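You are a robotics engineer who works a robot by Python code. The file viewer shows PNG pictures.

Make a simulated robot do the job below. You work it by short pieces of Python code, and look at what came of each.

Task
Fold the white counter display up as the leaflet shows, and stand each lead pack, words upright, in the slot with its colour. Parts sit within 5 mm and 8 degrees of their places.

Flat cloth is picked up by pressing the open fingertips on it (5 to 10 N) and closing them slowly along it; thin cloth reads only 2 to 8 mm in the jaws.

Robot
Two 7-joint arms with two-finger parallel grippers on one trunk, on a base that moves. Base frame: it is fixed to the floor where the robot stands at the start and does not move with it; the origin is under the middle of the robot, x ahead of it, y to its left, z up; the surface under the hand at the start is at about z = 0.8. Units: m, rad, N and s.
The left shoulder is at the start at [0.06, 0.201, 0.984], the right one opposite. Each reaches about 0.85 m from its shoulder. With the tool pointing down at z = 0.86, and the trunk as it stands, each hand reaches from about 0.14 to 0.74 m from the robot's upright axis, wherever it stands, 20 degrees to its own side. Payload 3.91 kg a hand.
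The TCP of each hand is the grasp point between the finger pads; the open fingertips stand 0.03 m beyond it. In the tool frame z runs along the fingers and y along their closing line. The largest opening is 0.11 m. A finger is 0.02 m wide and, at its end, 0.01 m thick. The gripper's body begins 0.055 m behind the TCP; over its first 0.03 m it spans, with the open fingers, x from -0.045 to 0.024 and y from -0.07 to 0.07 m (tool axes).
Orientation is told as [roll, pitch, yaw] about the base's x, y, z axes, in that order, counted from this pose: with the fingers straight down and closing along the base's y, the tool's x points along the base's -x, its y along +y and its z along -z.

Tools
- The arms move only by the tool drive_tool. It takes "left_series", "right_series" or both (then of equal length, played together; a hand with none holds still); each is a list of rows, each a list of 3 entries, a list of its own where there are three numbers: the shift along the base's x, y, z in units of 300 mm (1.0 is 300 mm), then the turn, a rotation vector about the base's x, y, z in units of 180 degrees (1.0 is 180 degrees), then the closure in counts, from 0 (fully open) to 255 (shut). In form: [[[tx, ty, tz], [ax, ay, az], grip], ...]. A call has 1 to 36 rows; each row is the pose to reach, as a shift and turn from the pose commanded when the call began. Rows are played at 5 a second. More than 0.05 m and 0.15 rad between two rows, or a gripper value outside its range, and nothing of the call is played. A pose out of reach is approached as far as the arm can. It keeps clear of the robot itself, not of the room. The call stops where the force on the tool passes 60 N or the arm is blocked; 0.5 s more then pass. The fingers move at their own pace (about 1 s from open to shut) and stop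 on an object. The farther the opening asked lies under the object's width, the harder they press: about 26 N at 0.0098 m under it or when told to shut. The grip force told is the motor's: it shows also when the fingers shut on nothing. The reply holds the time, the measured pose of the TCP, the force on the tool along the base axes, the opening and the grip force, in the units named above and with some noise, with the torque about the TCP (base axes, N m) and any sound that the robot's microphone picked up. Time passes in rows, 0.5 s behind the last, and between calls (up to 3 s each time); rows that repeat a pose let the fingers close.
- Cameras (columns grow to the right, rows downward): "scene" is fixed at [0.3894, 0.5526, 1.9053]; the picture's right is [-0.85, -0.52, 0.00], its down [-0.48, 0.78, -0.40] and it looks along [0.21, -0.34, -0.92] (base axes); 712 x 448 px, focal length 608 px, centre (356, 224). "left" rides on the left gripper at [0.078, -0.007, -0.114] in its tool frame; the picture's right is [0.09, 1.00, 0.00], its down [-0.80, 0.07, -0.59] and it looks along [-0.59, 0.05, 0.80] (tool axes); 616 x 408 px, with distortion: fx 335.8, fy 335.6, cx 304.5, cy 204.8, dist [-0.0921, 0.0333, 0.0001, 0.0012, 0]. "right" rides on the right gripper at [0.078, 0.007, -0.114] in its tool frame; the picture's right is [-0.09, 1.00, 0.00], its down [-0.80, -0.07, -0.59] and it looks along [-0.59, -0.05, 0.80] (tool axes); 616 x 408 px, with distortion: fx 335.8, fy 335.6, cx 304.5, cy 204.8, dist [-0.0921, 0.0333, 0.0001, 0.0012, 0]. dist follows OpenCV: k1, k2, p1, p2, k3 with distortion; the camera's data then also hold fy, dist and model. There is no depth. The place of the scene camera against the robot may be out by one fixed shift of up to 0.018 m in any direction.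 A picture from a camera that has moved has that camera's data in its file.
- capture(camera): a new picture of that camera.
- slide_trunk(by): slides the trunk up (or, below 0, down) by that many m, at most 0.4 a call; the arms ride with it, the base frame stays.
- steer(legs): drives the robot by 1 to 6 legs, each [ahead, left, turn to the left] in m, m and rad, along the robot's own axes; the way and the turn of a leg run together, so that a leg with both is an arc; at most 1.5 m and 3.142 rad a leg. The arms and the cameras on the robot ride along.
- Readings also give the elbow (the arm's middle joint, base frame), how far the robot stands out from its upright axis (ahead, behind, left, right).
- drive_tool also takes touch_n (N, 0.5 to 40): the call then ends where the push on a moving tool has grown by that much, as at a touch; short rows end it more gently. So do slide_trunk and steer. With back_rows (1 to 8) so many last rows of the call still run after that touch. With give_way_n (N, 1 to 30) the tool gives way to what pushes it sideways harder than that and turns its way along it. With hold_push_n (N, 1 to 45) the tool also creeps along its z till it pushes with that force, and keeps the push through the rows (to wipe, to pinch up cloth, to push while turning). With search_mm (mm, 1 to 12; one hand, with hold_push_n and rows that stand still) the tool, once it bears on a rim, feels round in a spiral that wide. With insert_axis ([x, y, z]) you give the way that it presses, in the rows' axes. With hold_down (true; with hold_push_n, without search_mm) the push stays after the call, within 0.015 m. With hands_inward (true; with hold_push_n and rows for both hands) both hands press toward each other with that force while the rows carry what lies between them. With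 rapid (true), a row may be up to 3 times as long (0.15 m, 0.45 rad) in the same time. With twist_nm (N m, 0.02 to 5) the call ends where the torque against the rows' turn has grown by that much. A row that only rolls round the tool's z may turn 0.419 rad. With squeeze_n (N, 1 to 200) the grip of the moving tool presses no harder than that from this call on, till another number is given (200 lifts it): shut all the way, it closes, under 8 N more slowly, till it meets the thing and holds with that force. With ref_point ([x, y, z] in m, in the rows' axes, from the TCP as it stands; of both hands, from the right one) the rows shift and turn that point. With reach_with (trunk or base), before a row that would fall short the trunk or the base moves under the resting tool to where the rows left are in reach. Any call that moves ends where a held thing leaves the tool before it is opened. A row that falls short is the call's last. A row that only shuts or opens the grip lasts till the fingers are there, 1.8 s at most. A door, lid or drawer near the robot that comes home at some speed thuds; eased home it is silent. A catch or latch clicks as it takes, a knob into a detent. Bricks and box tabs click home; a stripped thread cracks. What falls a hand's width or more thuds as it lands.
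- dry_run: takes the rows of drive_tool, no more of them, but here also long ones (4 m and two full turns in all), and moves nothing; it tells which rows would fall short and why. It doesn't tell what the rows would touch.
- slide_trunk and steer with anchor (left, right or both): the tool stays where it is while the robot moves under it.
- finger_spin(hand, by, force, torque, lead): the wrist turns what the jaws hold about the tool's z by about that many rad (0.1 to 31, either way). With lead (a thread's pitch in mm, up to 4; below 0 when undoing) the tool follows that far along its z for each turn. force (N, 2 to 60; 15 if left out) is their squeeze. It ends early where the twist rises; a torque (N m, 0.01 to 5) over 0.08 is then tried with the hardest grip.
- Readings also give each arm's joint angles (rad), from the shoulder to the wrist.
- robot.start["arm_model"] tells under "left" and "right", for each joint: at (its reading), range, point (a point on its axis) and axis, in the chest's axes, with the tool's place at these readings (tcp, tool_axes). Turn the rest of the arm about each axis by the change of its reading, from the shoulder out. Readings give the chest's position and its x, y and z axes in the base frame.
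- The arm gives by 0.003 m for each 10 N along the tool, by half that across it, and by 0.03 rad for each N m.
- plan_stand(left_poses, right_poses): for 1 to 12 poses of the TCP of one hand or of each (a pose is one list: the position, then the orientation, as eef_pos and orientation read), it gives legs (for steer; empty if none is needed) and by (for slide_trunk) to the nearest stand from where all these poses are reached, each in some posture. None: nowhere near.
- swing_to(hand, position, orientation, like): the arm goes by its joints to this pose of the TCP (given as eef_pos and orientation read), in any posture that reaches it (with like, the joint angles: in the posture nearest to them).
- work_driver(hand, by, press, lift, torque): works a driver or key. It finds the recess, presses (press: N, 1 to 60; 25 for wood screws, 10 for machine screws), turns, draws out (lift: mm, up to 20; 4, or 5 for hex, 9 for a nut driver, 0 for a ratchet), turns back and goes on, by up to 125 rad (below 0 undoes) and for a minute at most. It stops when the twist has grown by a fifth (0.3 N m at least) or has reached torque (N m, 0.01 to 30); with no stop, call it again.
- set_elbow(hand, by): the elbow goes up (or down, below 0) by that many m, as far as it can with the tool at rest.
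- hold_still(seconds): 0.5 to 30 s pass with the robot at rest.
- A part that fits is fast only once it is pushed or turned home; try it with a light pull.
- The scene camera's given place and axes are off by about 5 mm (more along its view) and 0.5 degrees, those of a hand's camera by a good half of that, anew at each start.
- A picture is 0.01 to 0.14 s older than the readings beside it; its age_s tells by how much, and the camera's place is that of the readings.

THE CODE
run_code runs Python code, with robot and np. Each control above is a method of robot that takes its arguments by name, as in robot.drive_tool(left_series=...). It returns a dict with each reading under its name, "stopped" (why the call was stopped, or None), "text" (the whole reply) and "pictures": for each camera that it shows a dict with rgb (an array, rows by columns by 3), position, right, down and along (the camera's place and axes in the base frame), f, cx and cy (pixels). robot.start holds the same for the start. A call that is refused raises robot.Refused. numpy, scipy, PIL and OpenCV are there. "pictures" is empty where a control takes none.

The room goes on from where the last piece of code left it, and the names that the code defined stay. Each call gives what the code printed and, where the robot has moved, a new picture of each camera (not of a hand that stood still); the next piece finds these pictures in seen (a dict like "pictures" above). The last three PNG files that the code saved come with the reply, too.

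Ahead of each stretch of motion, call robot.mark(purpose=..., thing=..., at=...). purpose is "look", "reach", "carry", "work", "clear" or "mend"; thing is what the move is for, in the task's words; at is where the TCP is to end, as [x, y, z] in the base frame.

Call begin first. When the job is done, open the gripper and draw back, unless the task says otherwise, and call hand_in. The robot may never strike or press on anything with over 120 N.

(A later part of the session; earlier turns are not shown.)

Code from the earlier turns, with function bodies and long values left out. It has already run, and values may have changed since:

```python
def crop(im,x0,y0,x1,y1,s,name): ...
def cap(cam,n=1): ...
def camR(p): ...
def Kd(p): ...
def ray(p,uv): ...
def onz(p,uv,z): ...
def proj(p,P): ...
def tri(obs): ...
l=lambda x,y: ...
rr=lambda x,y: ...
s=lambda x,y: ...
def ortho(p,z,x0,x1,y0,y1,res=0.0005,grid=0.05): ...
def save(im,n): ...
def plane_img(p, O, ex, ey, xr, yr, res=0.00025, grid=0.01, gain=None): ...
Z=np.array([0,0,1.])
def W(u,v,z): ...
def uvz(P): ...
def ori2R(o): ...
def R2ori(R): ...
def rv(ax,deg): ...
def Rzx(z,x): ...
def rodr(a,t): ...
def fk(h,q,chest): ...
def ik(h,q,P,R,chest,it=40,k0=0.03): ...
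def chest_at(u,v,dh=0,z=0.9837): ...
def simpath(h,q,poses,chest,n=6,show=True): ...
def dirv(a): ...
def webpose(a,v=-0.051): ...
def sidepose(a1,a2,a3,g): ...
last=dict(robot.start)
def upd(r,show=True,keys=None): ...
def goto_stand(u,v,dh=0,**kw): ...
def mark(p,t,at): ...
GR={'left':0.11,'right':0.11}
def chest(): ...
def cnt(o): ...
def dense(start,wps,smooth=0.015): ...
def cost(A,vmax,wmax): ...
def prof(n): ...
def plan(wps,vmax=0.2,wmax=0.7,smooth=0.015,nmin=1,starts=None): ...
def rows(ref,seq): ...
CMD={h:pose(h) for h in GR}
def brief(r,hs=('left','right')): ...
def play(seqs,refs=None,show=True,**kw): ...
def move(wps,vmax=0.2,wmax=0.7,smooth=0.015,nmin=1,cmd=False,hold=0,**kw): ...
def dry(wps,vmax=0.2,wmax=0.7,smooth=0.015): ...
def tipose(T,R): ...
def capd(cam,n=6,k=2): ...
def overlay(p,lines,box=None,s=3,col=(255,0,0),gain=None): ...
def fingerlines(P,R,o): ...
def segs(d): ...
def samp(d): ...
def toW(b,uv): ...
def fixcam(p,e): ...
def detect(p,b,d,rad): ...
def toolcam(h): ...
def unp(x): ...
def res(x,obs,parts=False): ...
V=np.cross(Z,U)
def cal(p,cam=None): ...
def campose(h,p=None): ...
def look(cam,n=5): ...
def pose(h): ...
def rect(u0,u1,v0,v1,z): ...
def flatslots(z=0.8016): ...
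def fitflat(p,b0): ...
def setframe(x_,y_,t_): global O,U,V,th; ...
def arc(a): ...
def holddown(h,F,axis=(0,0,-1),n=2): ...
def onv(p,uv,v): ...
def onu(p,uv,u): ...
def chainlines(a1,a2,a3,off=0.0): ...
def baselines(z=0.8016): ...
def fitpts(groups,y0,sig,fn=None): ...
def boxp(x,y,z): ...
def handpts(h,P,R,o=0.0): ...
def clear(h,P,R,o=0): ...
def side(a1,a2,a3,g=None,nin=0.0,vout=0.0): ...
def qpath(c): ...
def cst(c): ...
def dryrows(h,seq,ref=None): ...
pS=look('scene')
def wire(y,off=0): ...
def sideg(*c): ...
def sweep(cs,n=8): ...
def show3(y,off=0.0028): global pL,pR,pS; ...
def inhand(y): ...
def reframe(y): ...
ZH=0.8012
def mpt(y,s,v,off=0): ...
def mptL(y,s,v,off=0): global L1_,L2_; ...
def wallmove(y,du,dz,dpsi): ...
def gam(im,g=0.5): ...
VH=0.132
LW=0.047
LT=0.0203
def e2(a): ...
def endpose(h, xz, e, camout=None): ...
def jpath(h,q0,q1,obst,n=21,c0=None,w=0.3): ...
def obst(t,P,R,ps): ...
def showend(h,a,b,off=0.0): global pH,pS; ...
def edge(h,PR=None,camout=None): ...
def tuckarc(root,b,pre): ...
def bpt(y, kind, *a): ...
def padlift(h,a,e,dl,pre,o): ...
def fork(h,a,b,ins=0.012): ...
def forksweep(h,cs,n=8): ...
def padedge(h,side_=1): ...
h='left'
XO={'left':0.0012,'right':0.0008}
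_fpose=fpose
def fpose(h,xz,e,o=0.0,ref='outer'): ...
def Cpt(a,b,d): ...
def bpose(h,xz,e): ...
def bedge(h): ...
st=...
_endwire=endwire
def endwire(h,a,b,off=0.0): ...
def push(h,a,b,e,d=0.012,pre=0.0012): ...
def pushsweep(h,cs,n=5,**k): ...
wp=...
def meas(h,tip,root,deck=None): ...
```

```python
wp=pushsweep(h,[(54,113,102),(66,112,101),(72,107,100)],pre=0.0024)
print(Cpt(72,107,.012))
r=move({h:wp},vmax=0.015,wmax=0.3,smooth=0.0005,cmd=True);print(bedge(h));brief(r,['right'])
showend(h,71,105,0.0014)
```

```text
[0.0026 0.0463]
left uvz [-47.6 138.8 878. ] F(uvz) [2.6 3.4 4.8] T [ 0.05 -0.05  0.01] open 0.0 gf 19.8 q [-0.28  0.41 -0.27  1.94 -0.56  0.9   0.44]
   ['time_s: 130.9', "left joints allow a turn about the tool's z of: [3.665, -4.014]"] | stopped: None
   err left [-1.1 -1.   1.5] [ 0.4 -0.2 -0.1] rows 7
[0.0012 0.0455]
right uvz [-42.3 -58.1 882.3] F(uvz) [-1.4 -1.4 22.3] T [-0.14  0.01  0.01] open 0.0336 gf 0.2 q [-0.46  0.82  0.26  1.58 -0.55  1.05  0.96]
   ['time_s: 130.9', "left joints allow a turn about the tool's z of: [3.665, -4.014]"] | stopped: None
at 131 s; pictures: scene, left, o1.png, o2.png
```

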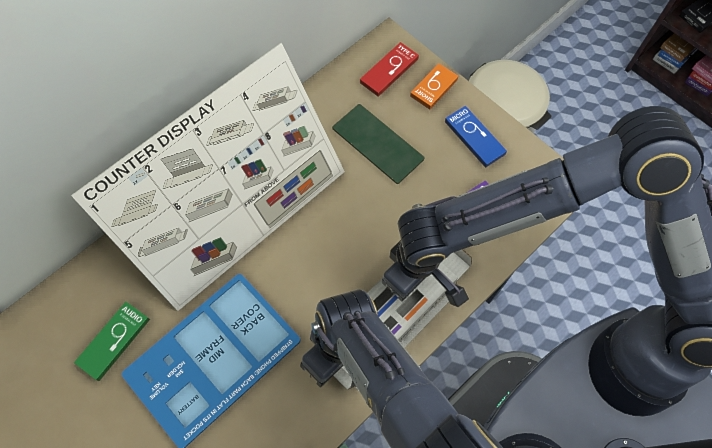

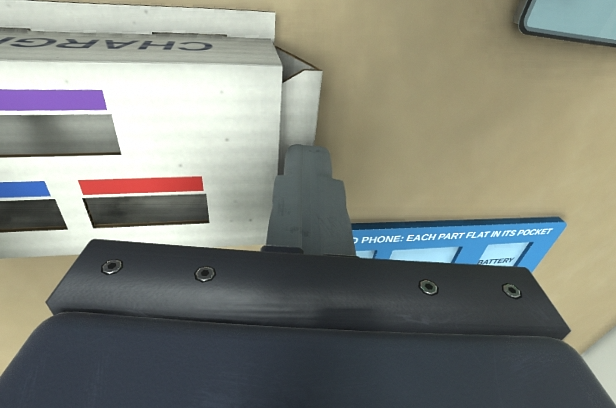

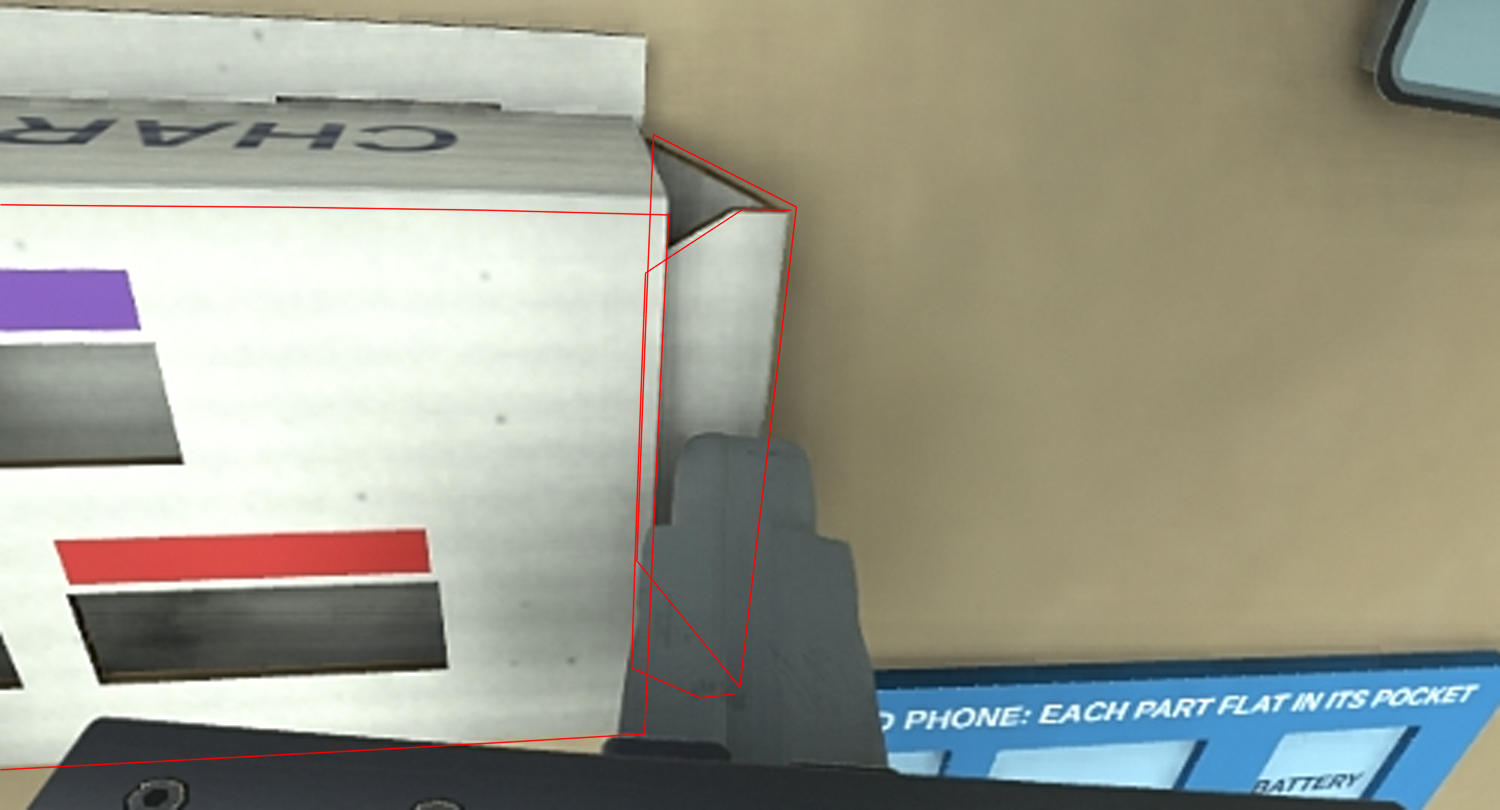

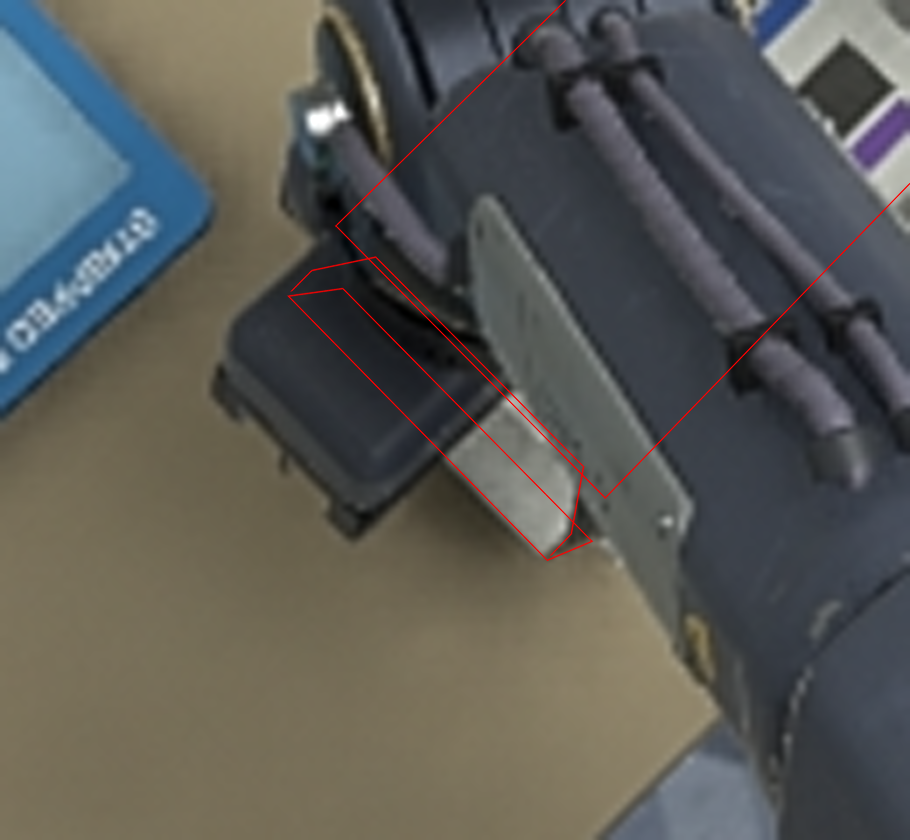

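```python
def Kpt(a): return (LW+0.0014)*e2(a)+0.0012*e2(a-90)
def roll(h,a,e,pre,s=0.014): return bpose(h,Kpt(a)+s*e2(e+90)-pre*e2(min(a,e+15)),e)
def rollsweep(h,cs,n=5): return [roll(h,*(np.array(a)+(np.array(b)-a)*t)) for a,b in zip(cs[:-1],cs[1:]) for t in np.linspace(0,1,n+1)[1:]]
wp=[roll(h,72,90,.0018)]+rollsweep(h,[(72,90,.0018),(74,75,.0018),(77,60,.0018),(83,44,.0016),(88,28,.0012),(90,26,.001)])
r=dry({h:wp},smooth=0)
r=move({h:wp},vmax=0.03,wmax=0.4,smooth=0.0005,cmd=True);print(bedge(h),Kpt(90)+.014*e2(116));brief(r,['right'])
showend(h,90,90,0.0014)
```

```text
12 every row is in reach
left uvz [-47.7 162.9 865.5] F(uvz) [-1.5  7.9  0.8] T [ 0.11  0.06 -0.1 ] open 0.0 gf 20.2 q [ 0.68  0.62  0.08  1.7   0.6   1.32 -0.88]
   ['time_s: 135.1', "left joints allow a turn about the tool's z of: [3.491, -4.189]"] | stopped: None
   err left [-1.2  4.  -0.2] [ 0.4 -0.1  0.1] rows 19
[-0.0016  0.0599] [-0.0049  0.061 ]
right uvz [-42.2 -58.2 882.3] F(uvz) [-0.5 -2.5 22.4] T [-0.1  -0.02  0.05] open 0.0336 gf 0.2 q [-0.46  0.81  0.26  1.58 -0.55  1.05  0.96]
   ['time_s: 135.1', "left joints allow a turn about the tool's z of: [3.491, -4.189]"] | stopped: None
at 135 s; pictures: scene, left, o1.png, o2.png
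```

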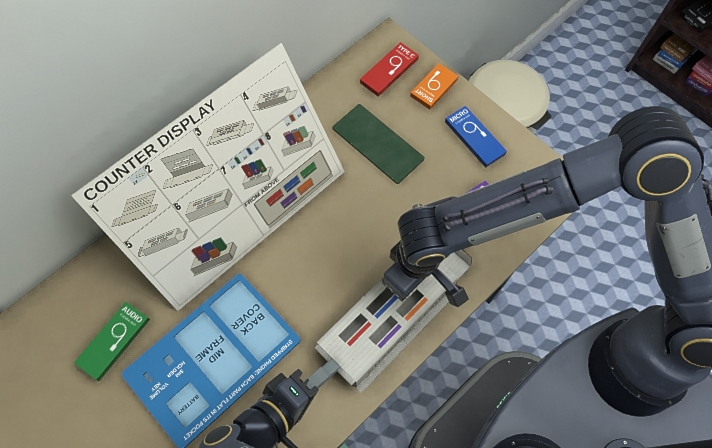

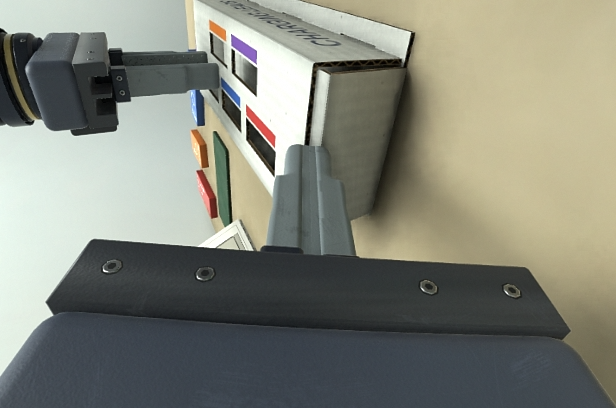

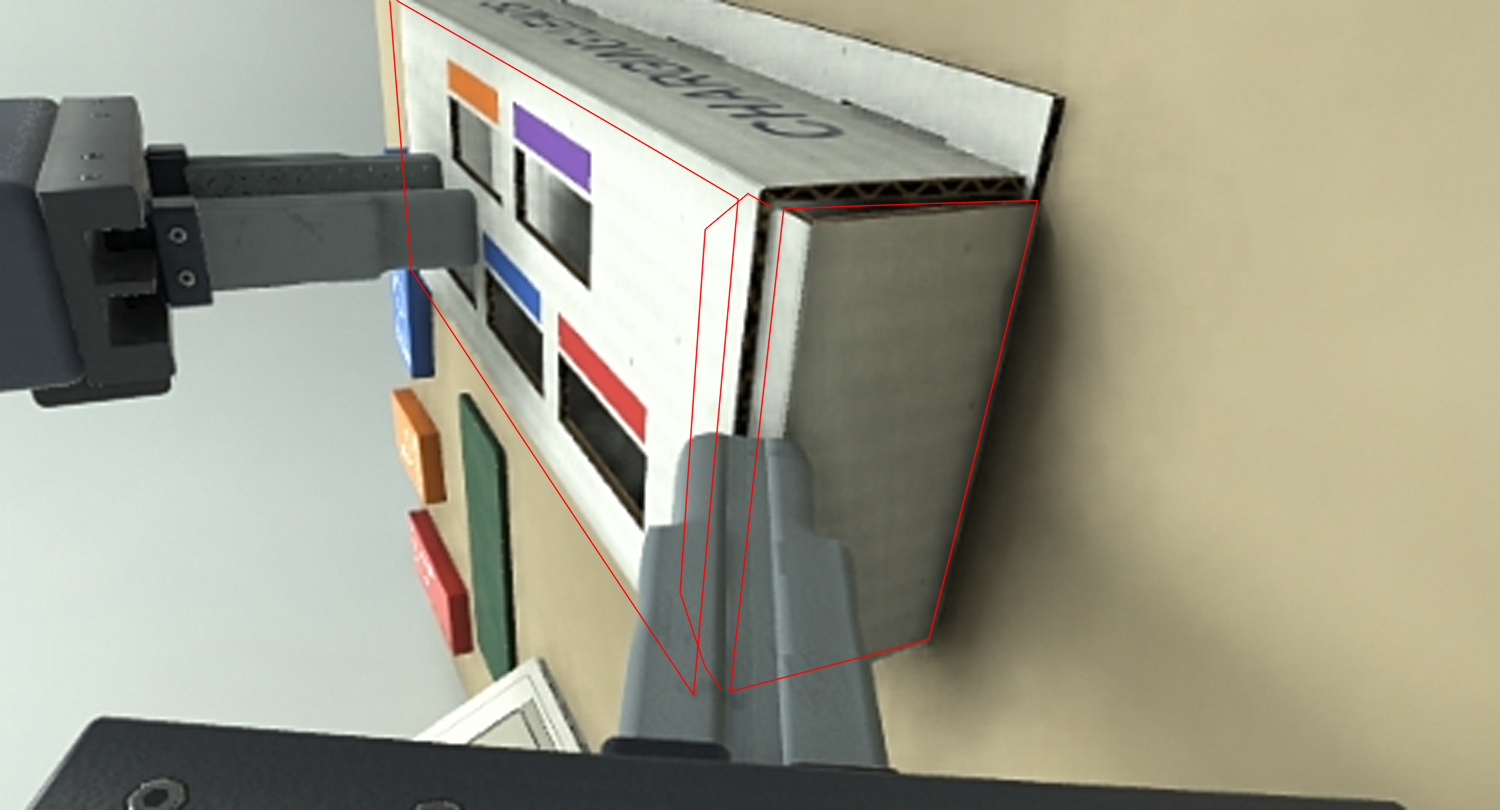

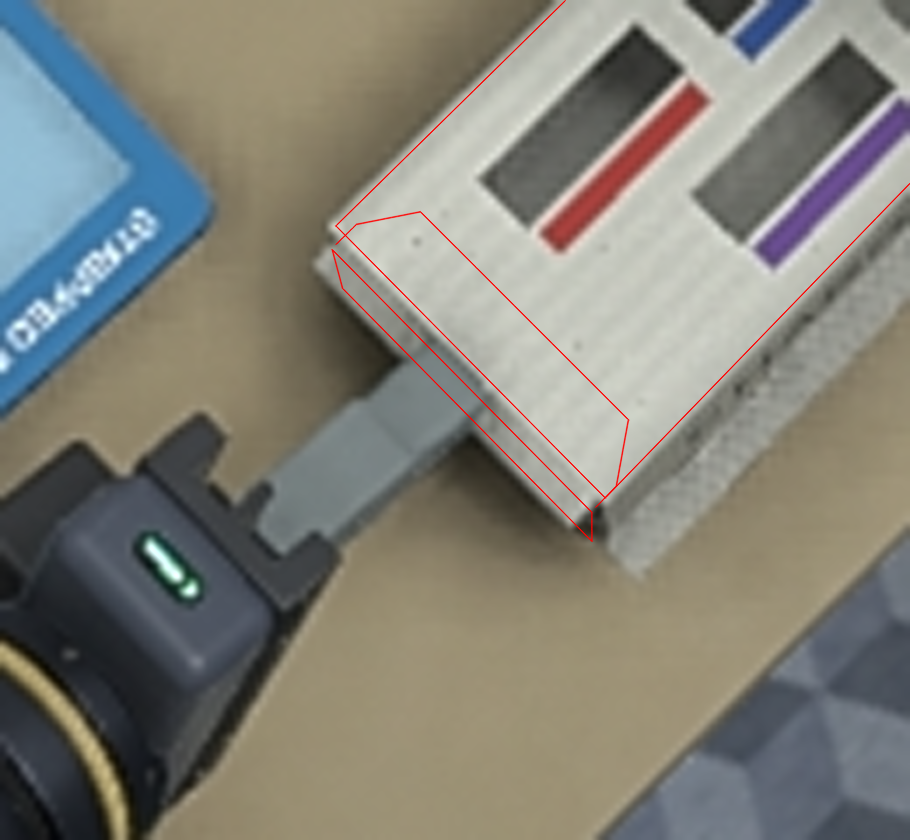

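```python
save(gam(overlay(pH,[],(295,45,420,100),14),0.6),'o1.png')
save(gam(overlay(pS,[],(305,330,375,400),16),0.8),'o2.png')
pH=look('left',8)
```

```text
at 135 s; pictures: o1.png, o2.png
```

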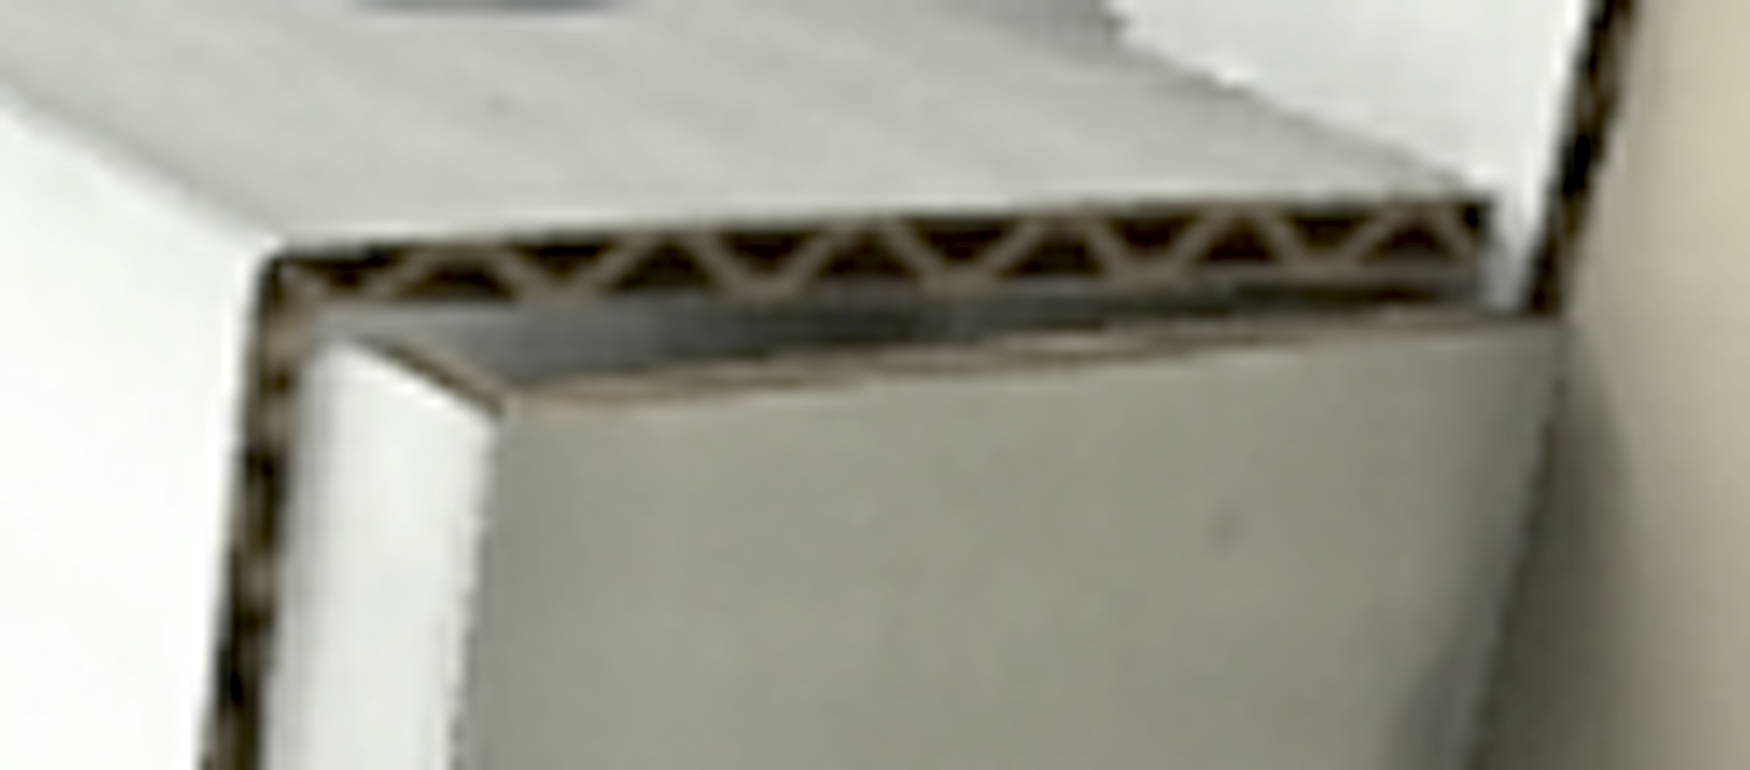

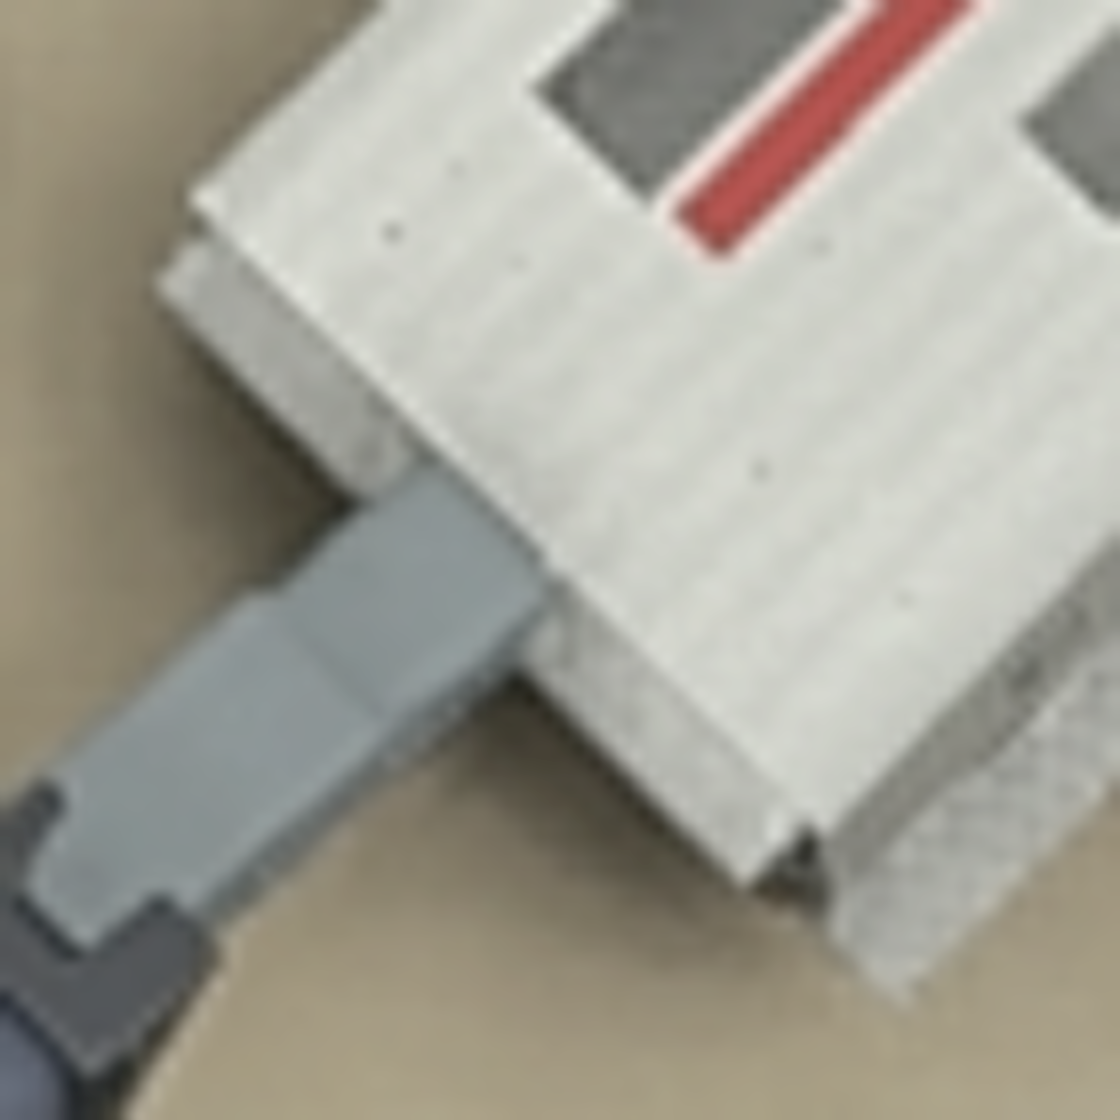

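```python
r=holddown('right',38,n=3)
P,R=CMD[h]
r=move({h:[(P-V*0.005-Z*0.0015,R,0.0)]},vmax=0.005,smooth=0,cmd=True,touch_n=11);print(bedge(h));brief(r,['right'])
showend(h,90,90,0.0014)
```

```text
left uvz [-47.8 162.1 865.9] F(uvz) [2.6 7.7 1.6] T [ 0.09 -0.05  0.02] open 0.0 gf 19.9 q [ 0.68  0.62  0.08  1.7   0.61  1.32 -0.88]
right uvz [-41.8 -58.5 882.5] F(uvz) [-2.1 -5.2 39.6] T [-0.18  0.08  0.02] open 0.0336 gf 0.4 q [-0.46  0.82  0.26  1.58 -0.55  1.05  0.96]
   ['time_s: 136.0', "right joints allow a turn about the tool's z of: [3.142, -4.363]"] | stopped: None
left uvz [-47.5 159.  866. ] F(uvz) [ 2.9 10.9  3.2] T [ 0.09 -0.04 -0.03] open 0.0 gf 20.0 q [ 0.68  0.62  0.08  1.71  0.61  1.31 -0.88]
   ['time_s: 137.9', "left joints allow a turn about the tool's z of: [3.491, -4.189]"] | stopped: None
   err left [-1.   5.1  1.8] [ 0.1 -0.1  0.3] rows 8
[-0.0055  0.0606]
right uvz [-41.7 -58.5 882.5] F(uvz) [-3.2 -5.6 39.3] T [-0.12  0.08  0.06] open 0.0336 gf 0.1 q [-0.46  0.82  0.26  1.58 -0.55  1.05  0.96]
   ['time_s: 137.9', "left joints allow a turn about the tool's z of: [3.491, -4.189]"] | stopped: None
at 138 s; pictures: scene, left, o1.png, o2.png
```

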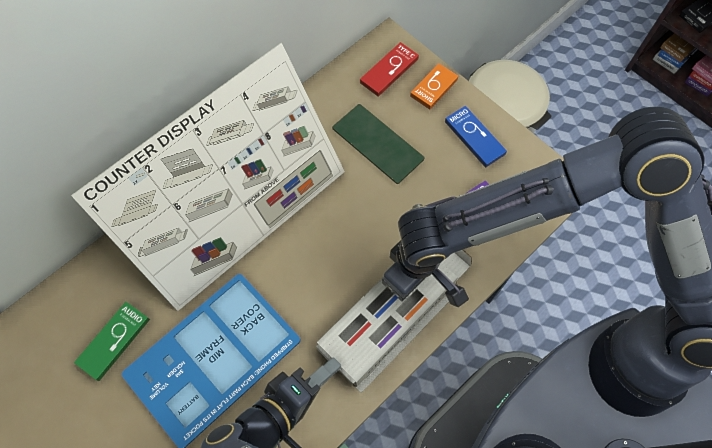

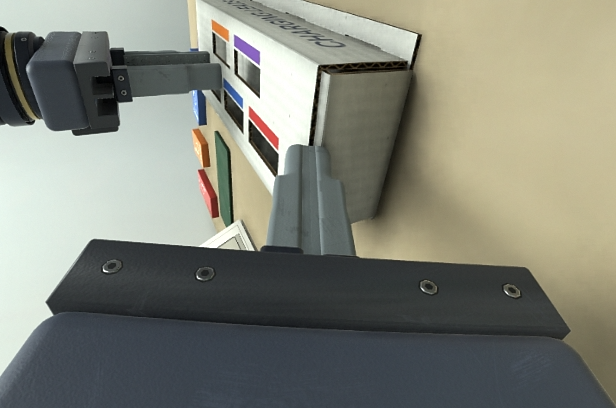

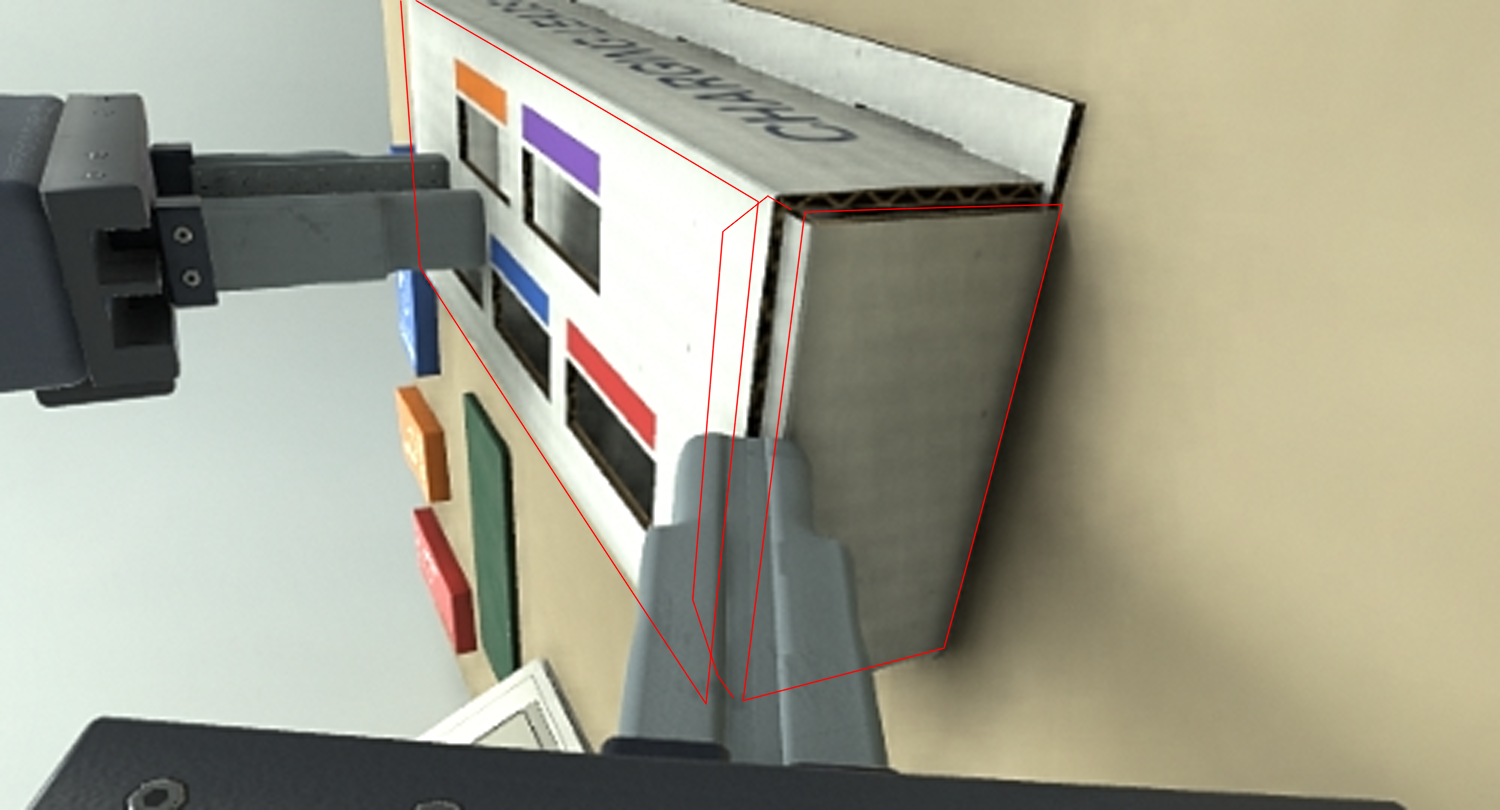

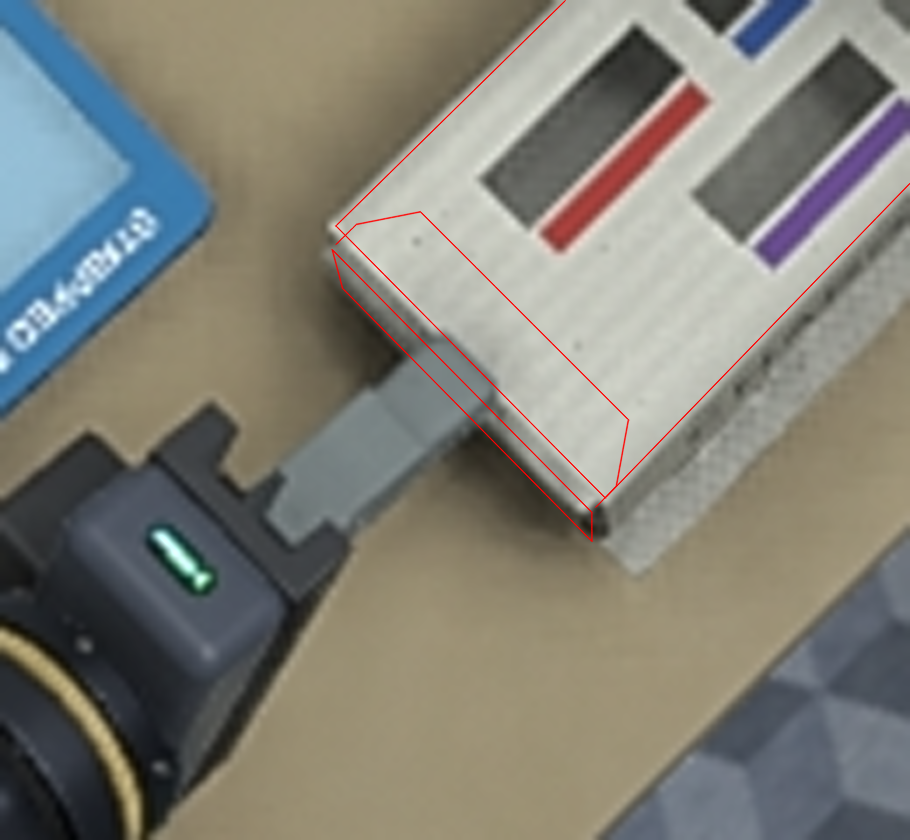

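```python
P,R=CMD[h]
r=move({h:[(P-V*0.0035-Z*0.0005,R,0.0)]},vmax=0.005,smooth=0,cmd=True,touch_n=9);print(bedge(h));brief(r,['right'])
showend(h,90,90,0.0014)
```

```text
left uvz [-47.8 156.2 866.4] F(uvz) [ 0.7 14.5  7.5] T [ 0.12  0.01 -0.12] open 0.0 gf 20.9 q [ 0.68  0.62  0.09  1.72  0.61  1.31 -0.88]
   ['time_s: 139.4', "left joints allow a turn about the tool's z of: [3.491, -4.189]"] | stopped: None
   err left [-1.3  5.8  2.7] [ 0.2 -0.1  0.2] rows 6
[-0.0084  0.0609]
right uvz [-41.7 -58.6 882.5] F(uvz) [-2.  -5.6 37.2] T [-0.17  0.1   0.06] open 0.0336 gf 0.0 q [-0.46  0.82  0.26  1.58 -0.55  1.05  0.96]
   ['time_s: 139.4', "left joints allow a turn about the tool's z of: [3.491, -4.189]"] | stopped: None
at 139 s; pictures: scene, o1.png, o2.png
```

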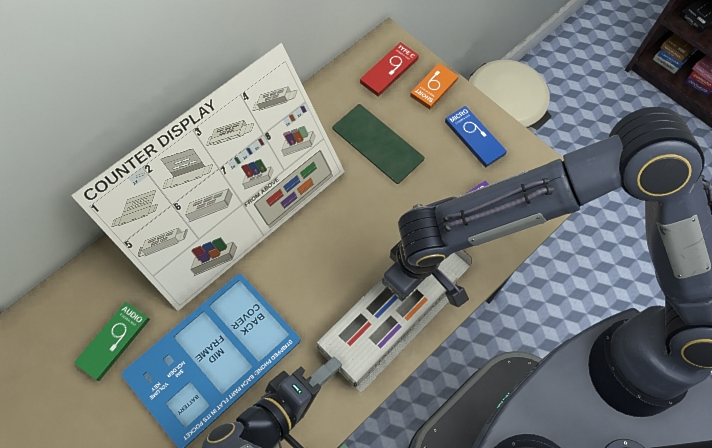

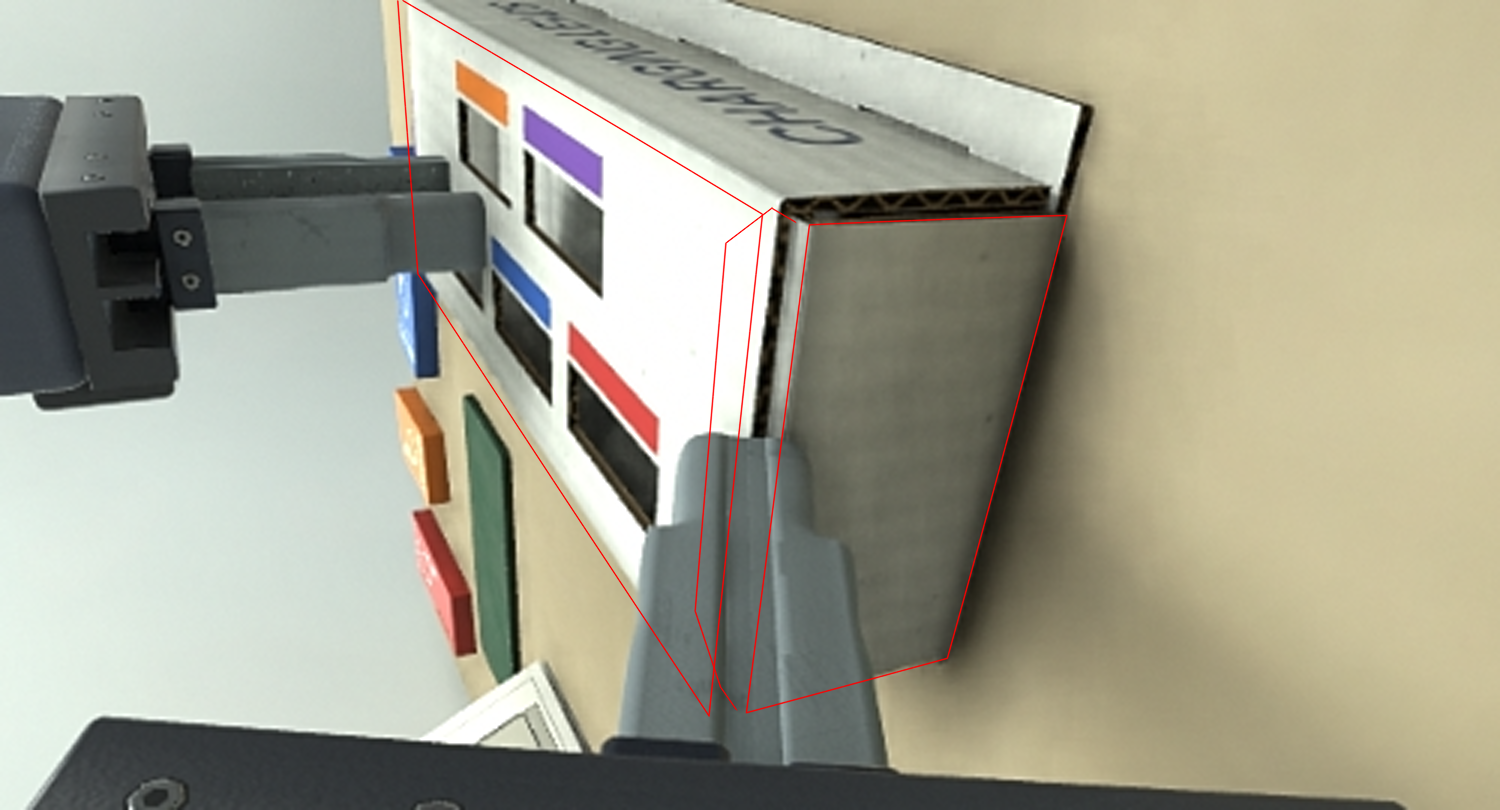

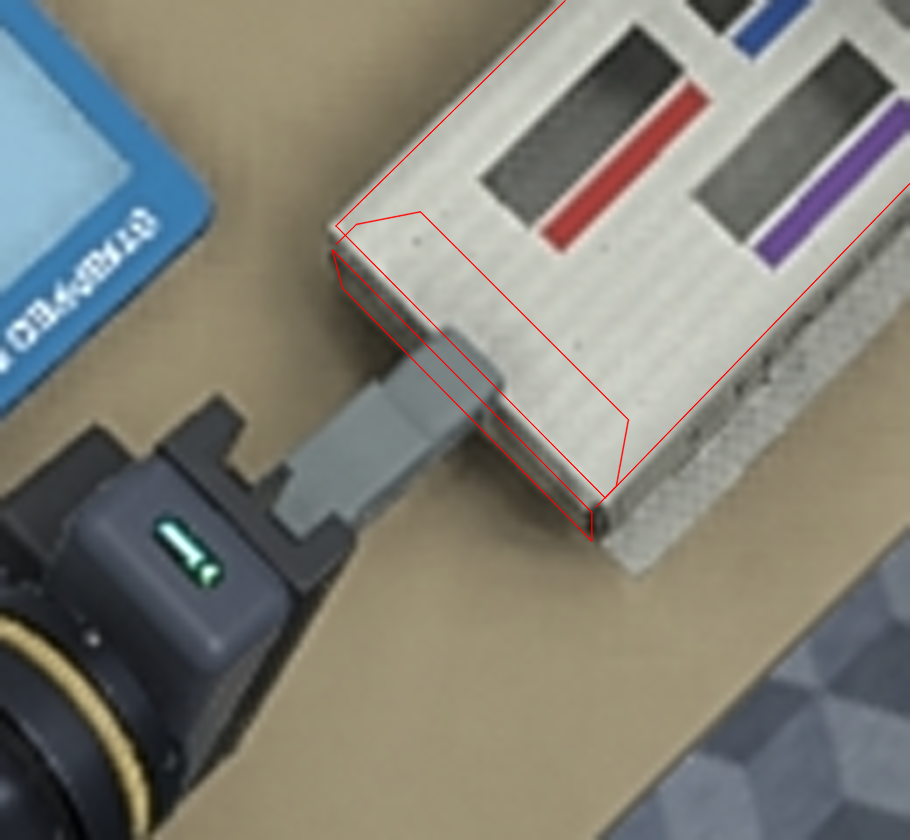

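```python
pA=pH
P,R=pose(h);mark('clear','white counter display',P+V*0.010+Z*0.012)
r=move({h:[(P+V*0.003+Z*0.001,R,0.0),(P+V*0.010+Z*0.012,R,0.0)]},vmax=0.03,smooth=0.001,cmd=True)
showend(h,90,90,0.0014)
save(gam(np.vstack([overlay(pA,[],(295,45,440,100),12),overlay(pH,[],(305,45,450,100),12)]),0.6),'o3.png')
```

```text
left uvz [-49.1 167.3 877.9] F(uvz) [-0.1  1.  -0.2] T [-0.02  0.01  0.  ] open 0.0 gf 20.2 q [ 0.69  0.6   0.08  1.7   0.6   1.35 -0.86]
   ['time_s: 141.4', "left joints allow a turn about the tool's z of: [3.665, -4.189]"] | stopped: None
   err left [-1.3  1.2 -0.5] [-0.1 -0.   0. ] rows 6
at 141 s; pictures: scene, left, o1.png, o2.png, o3.png
```

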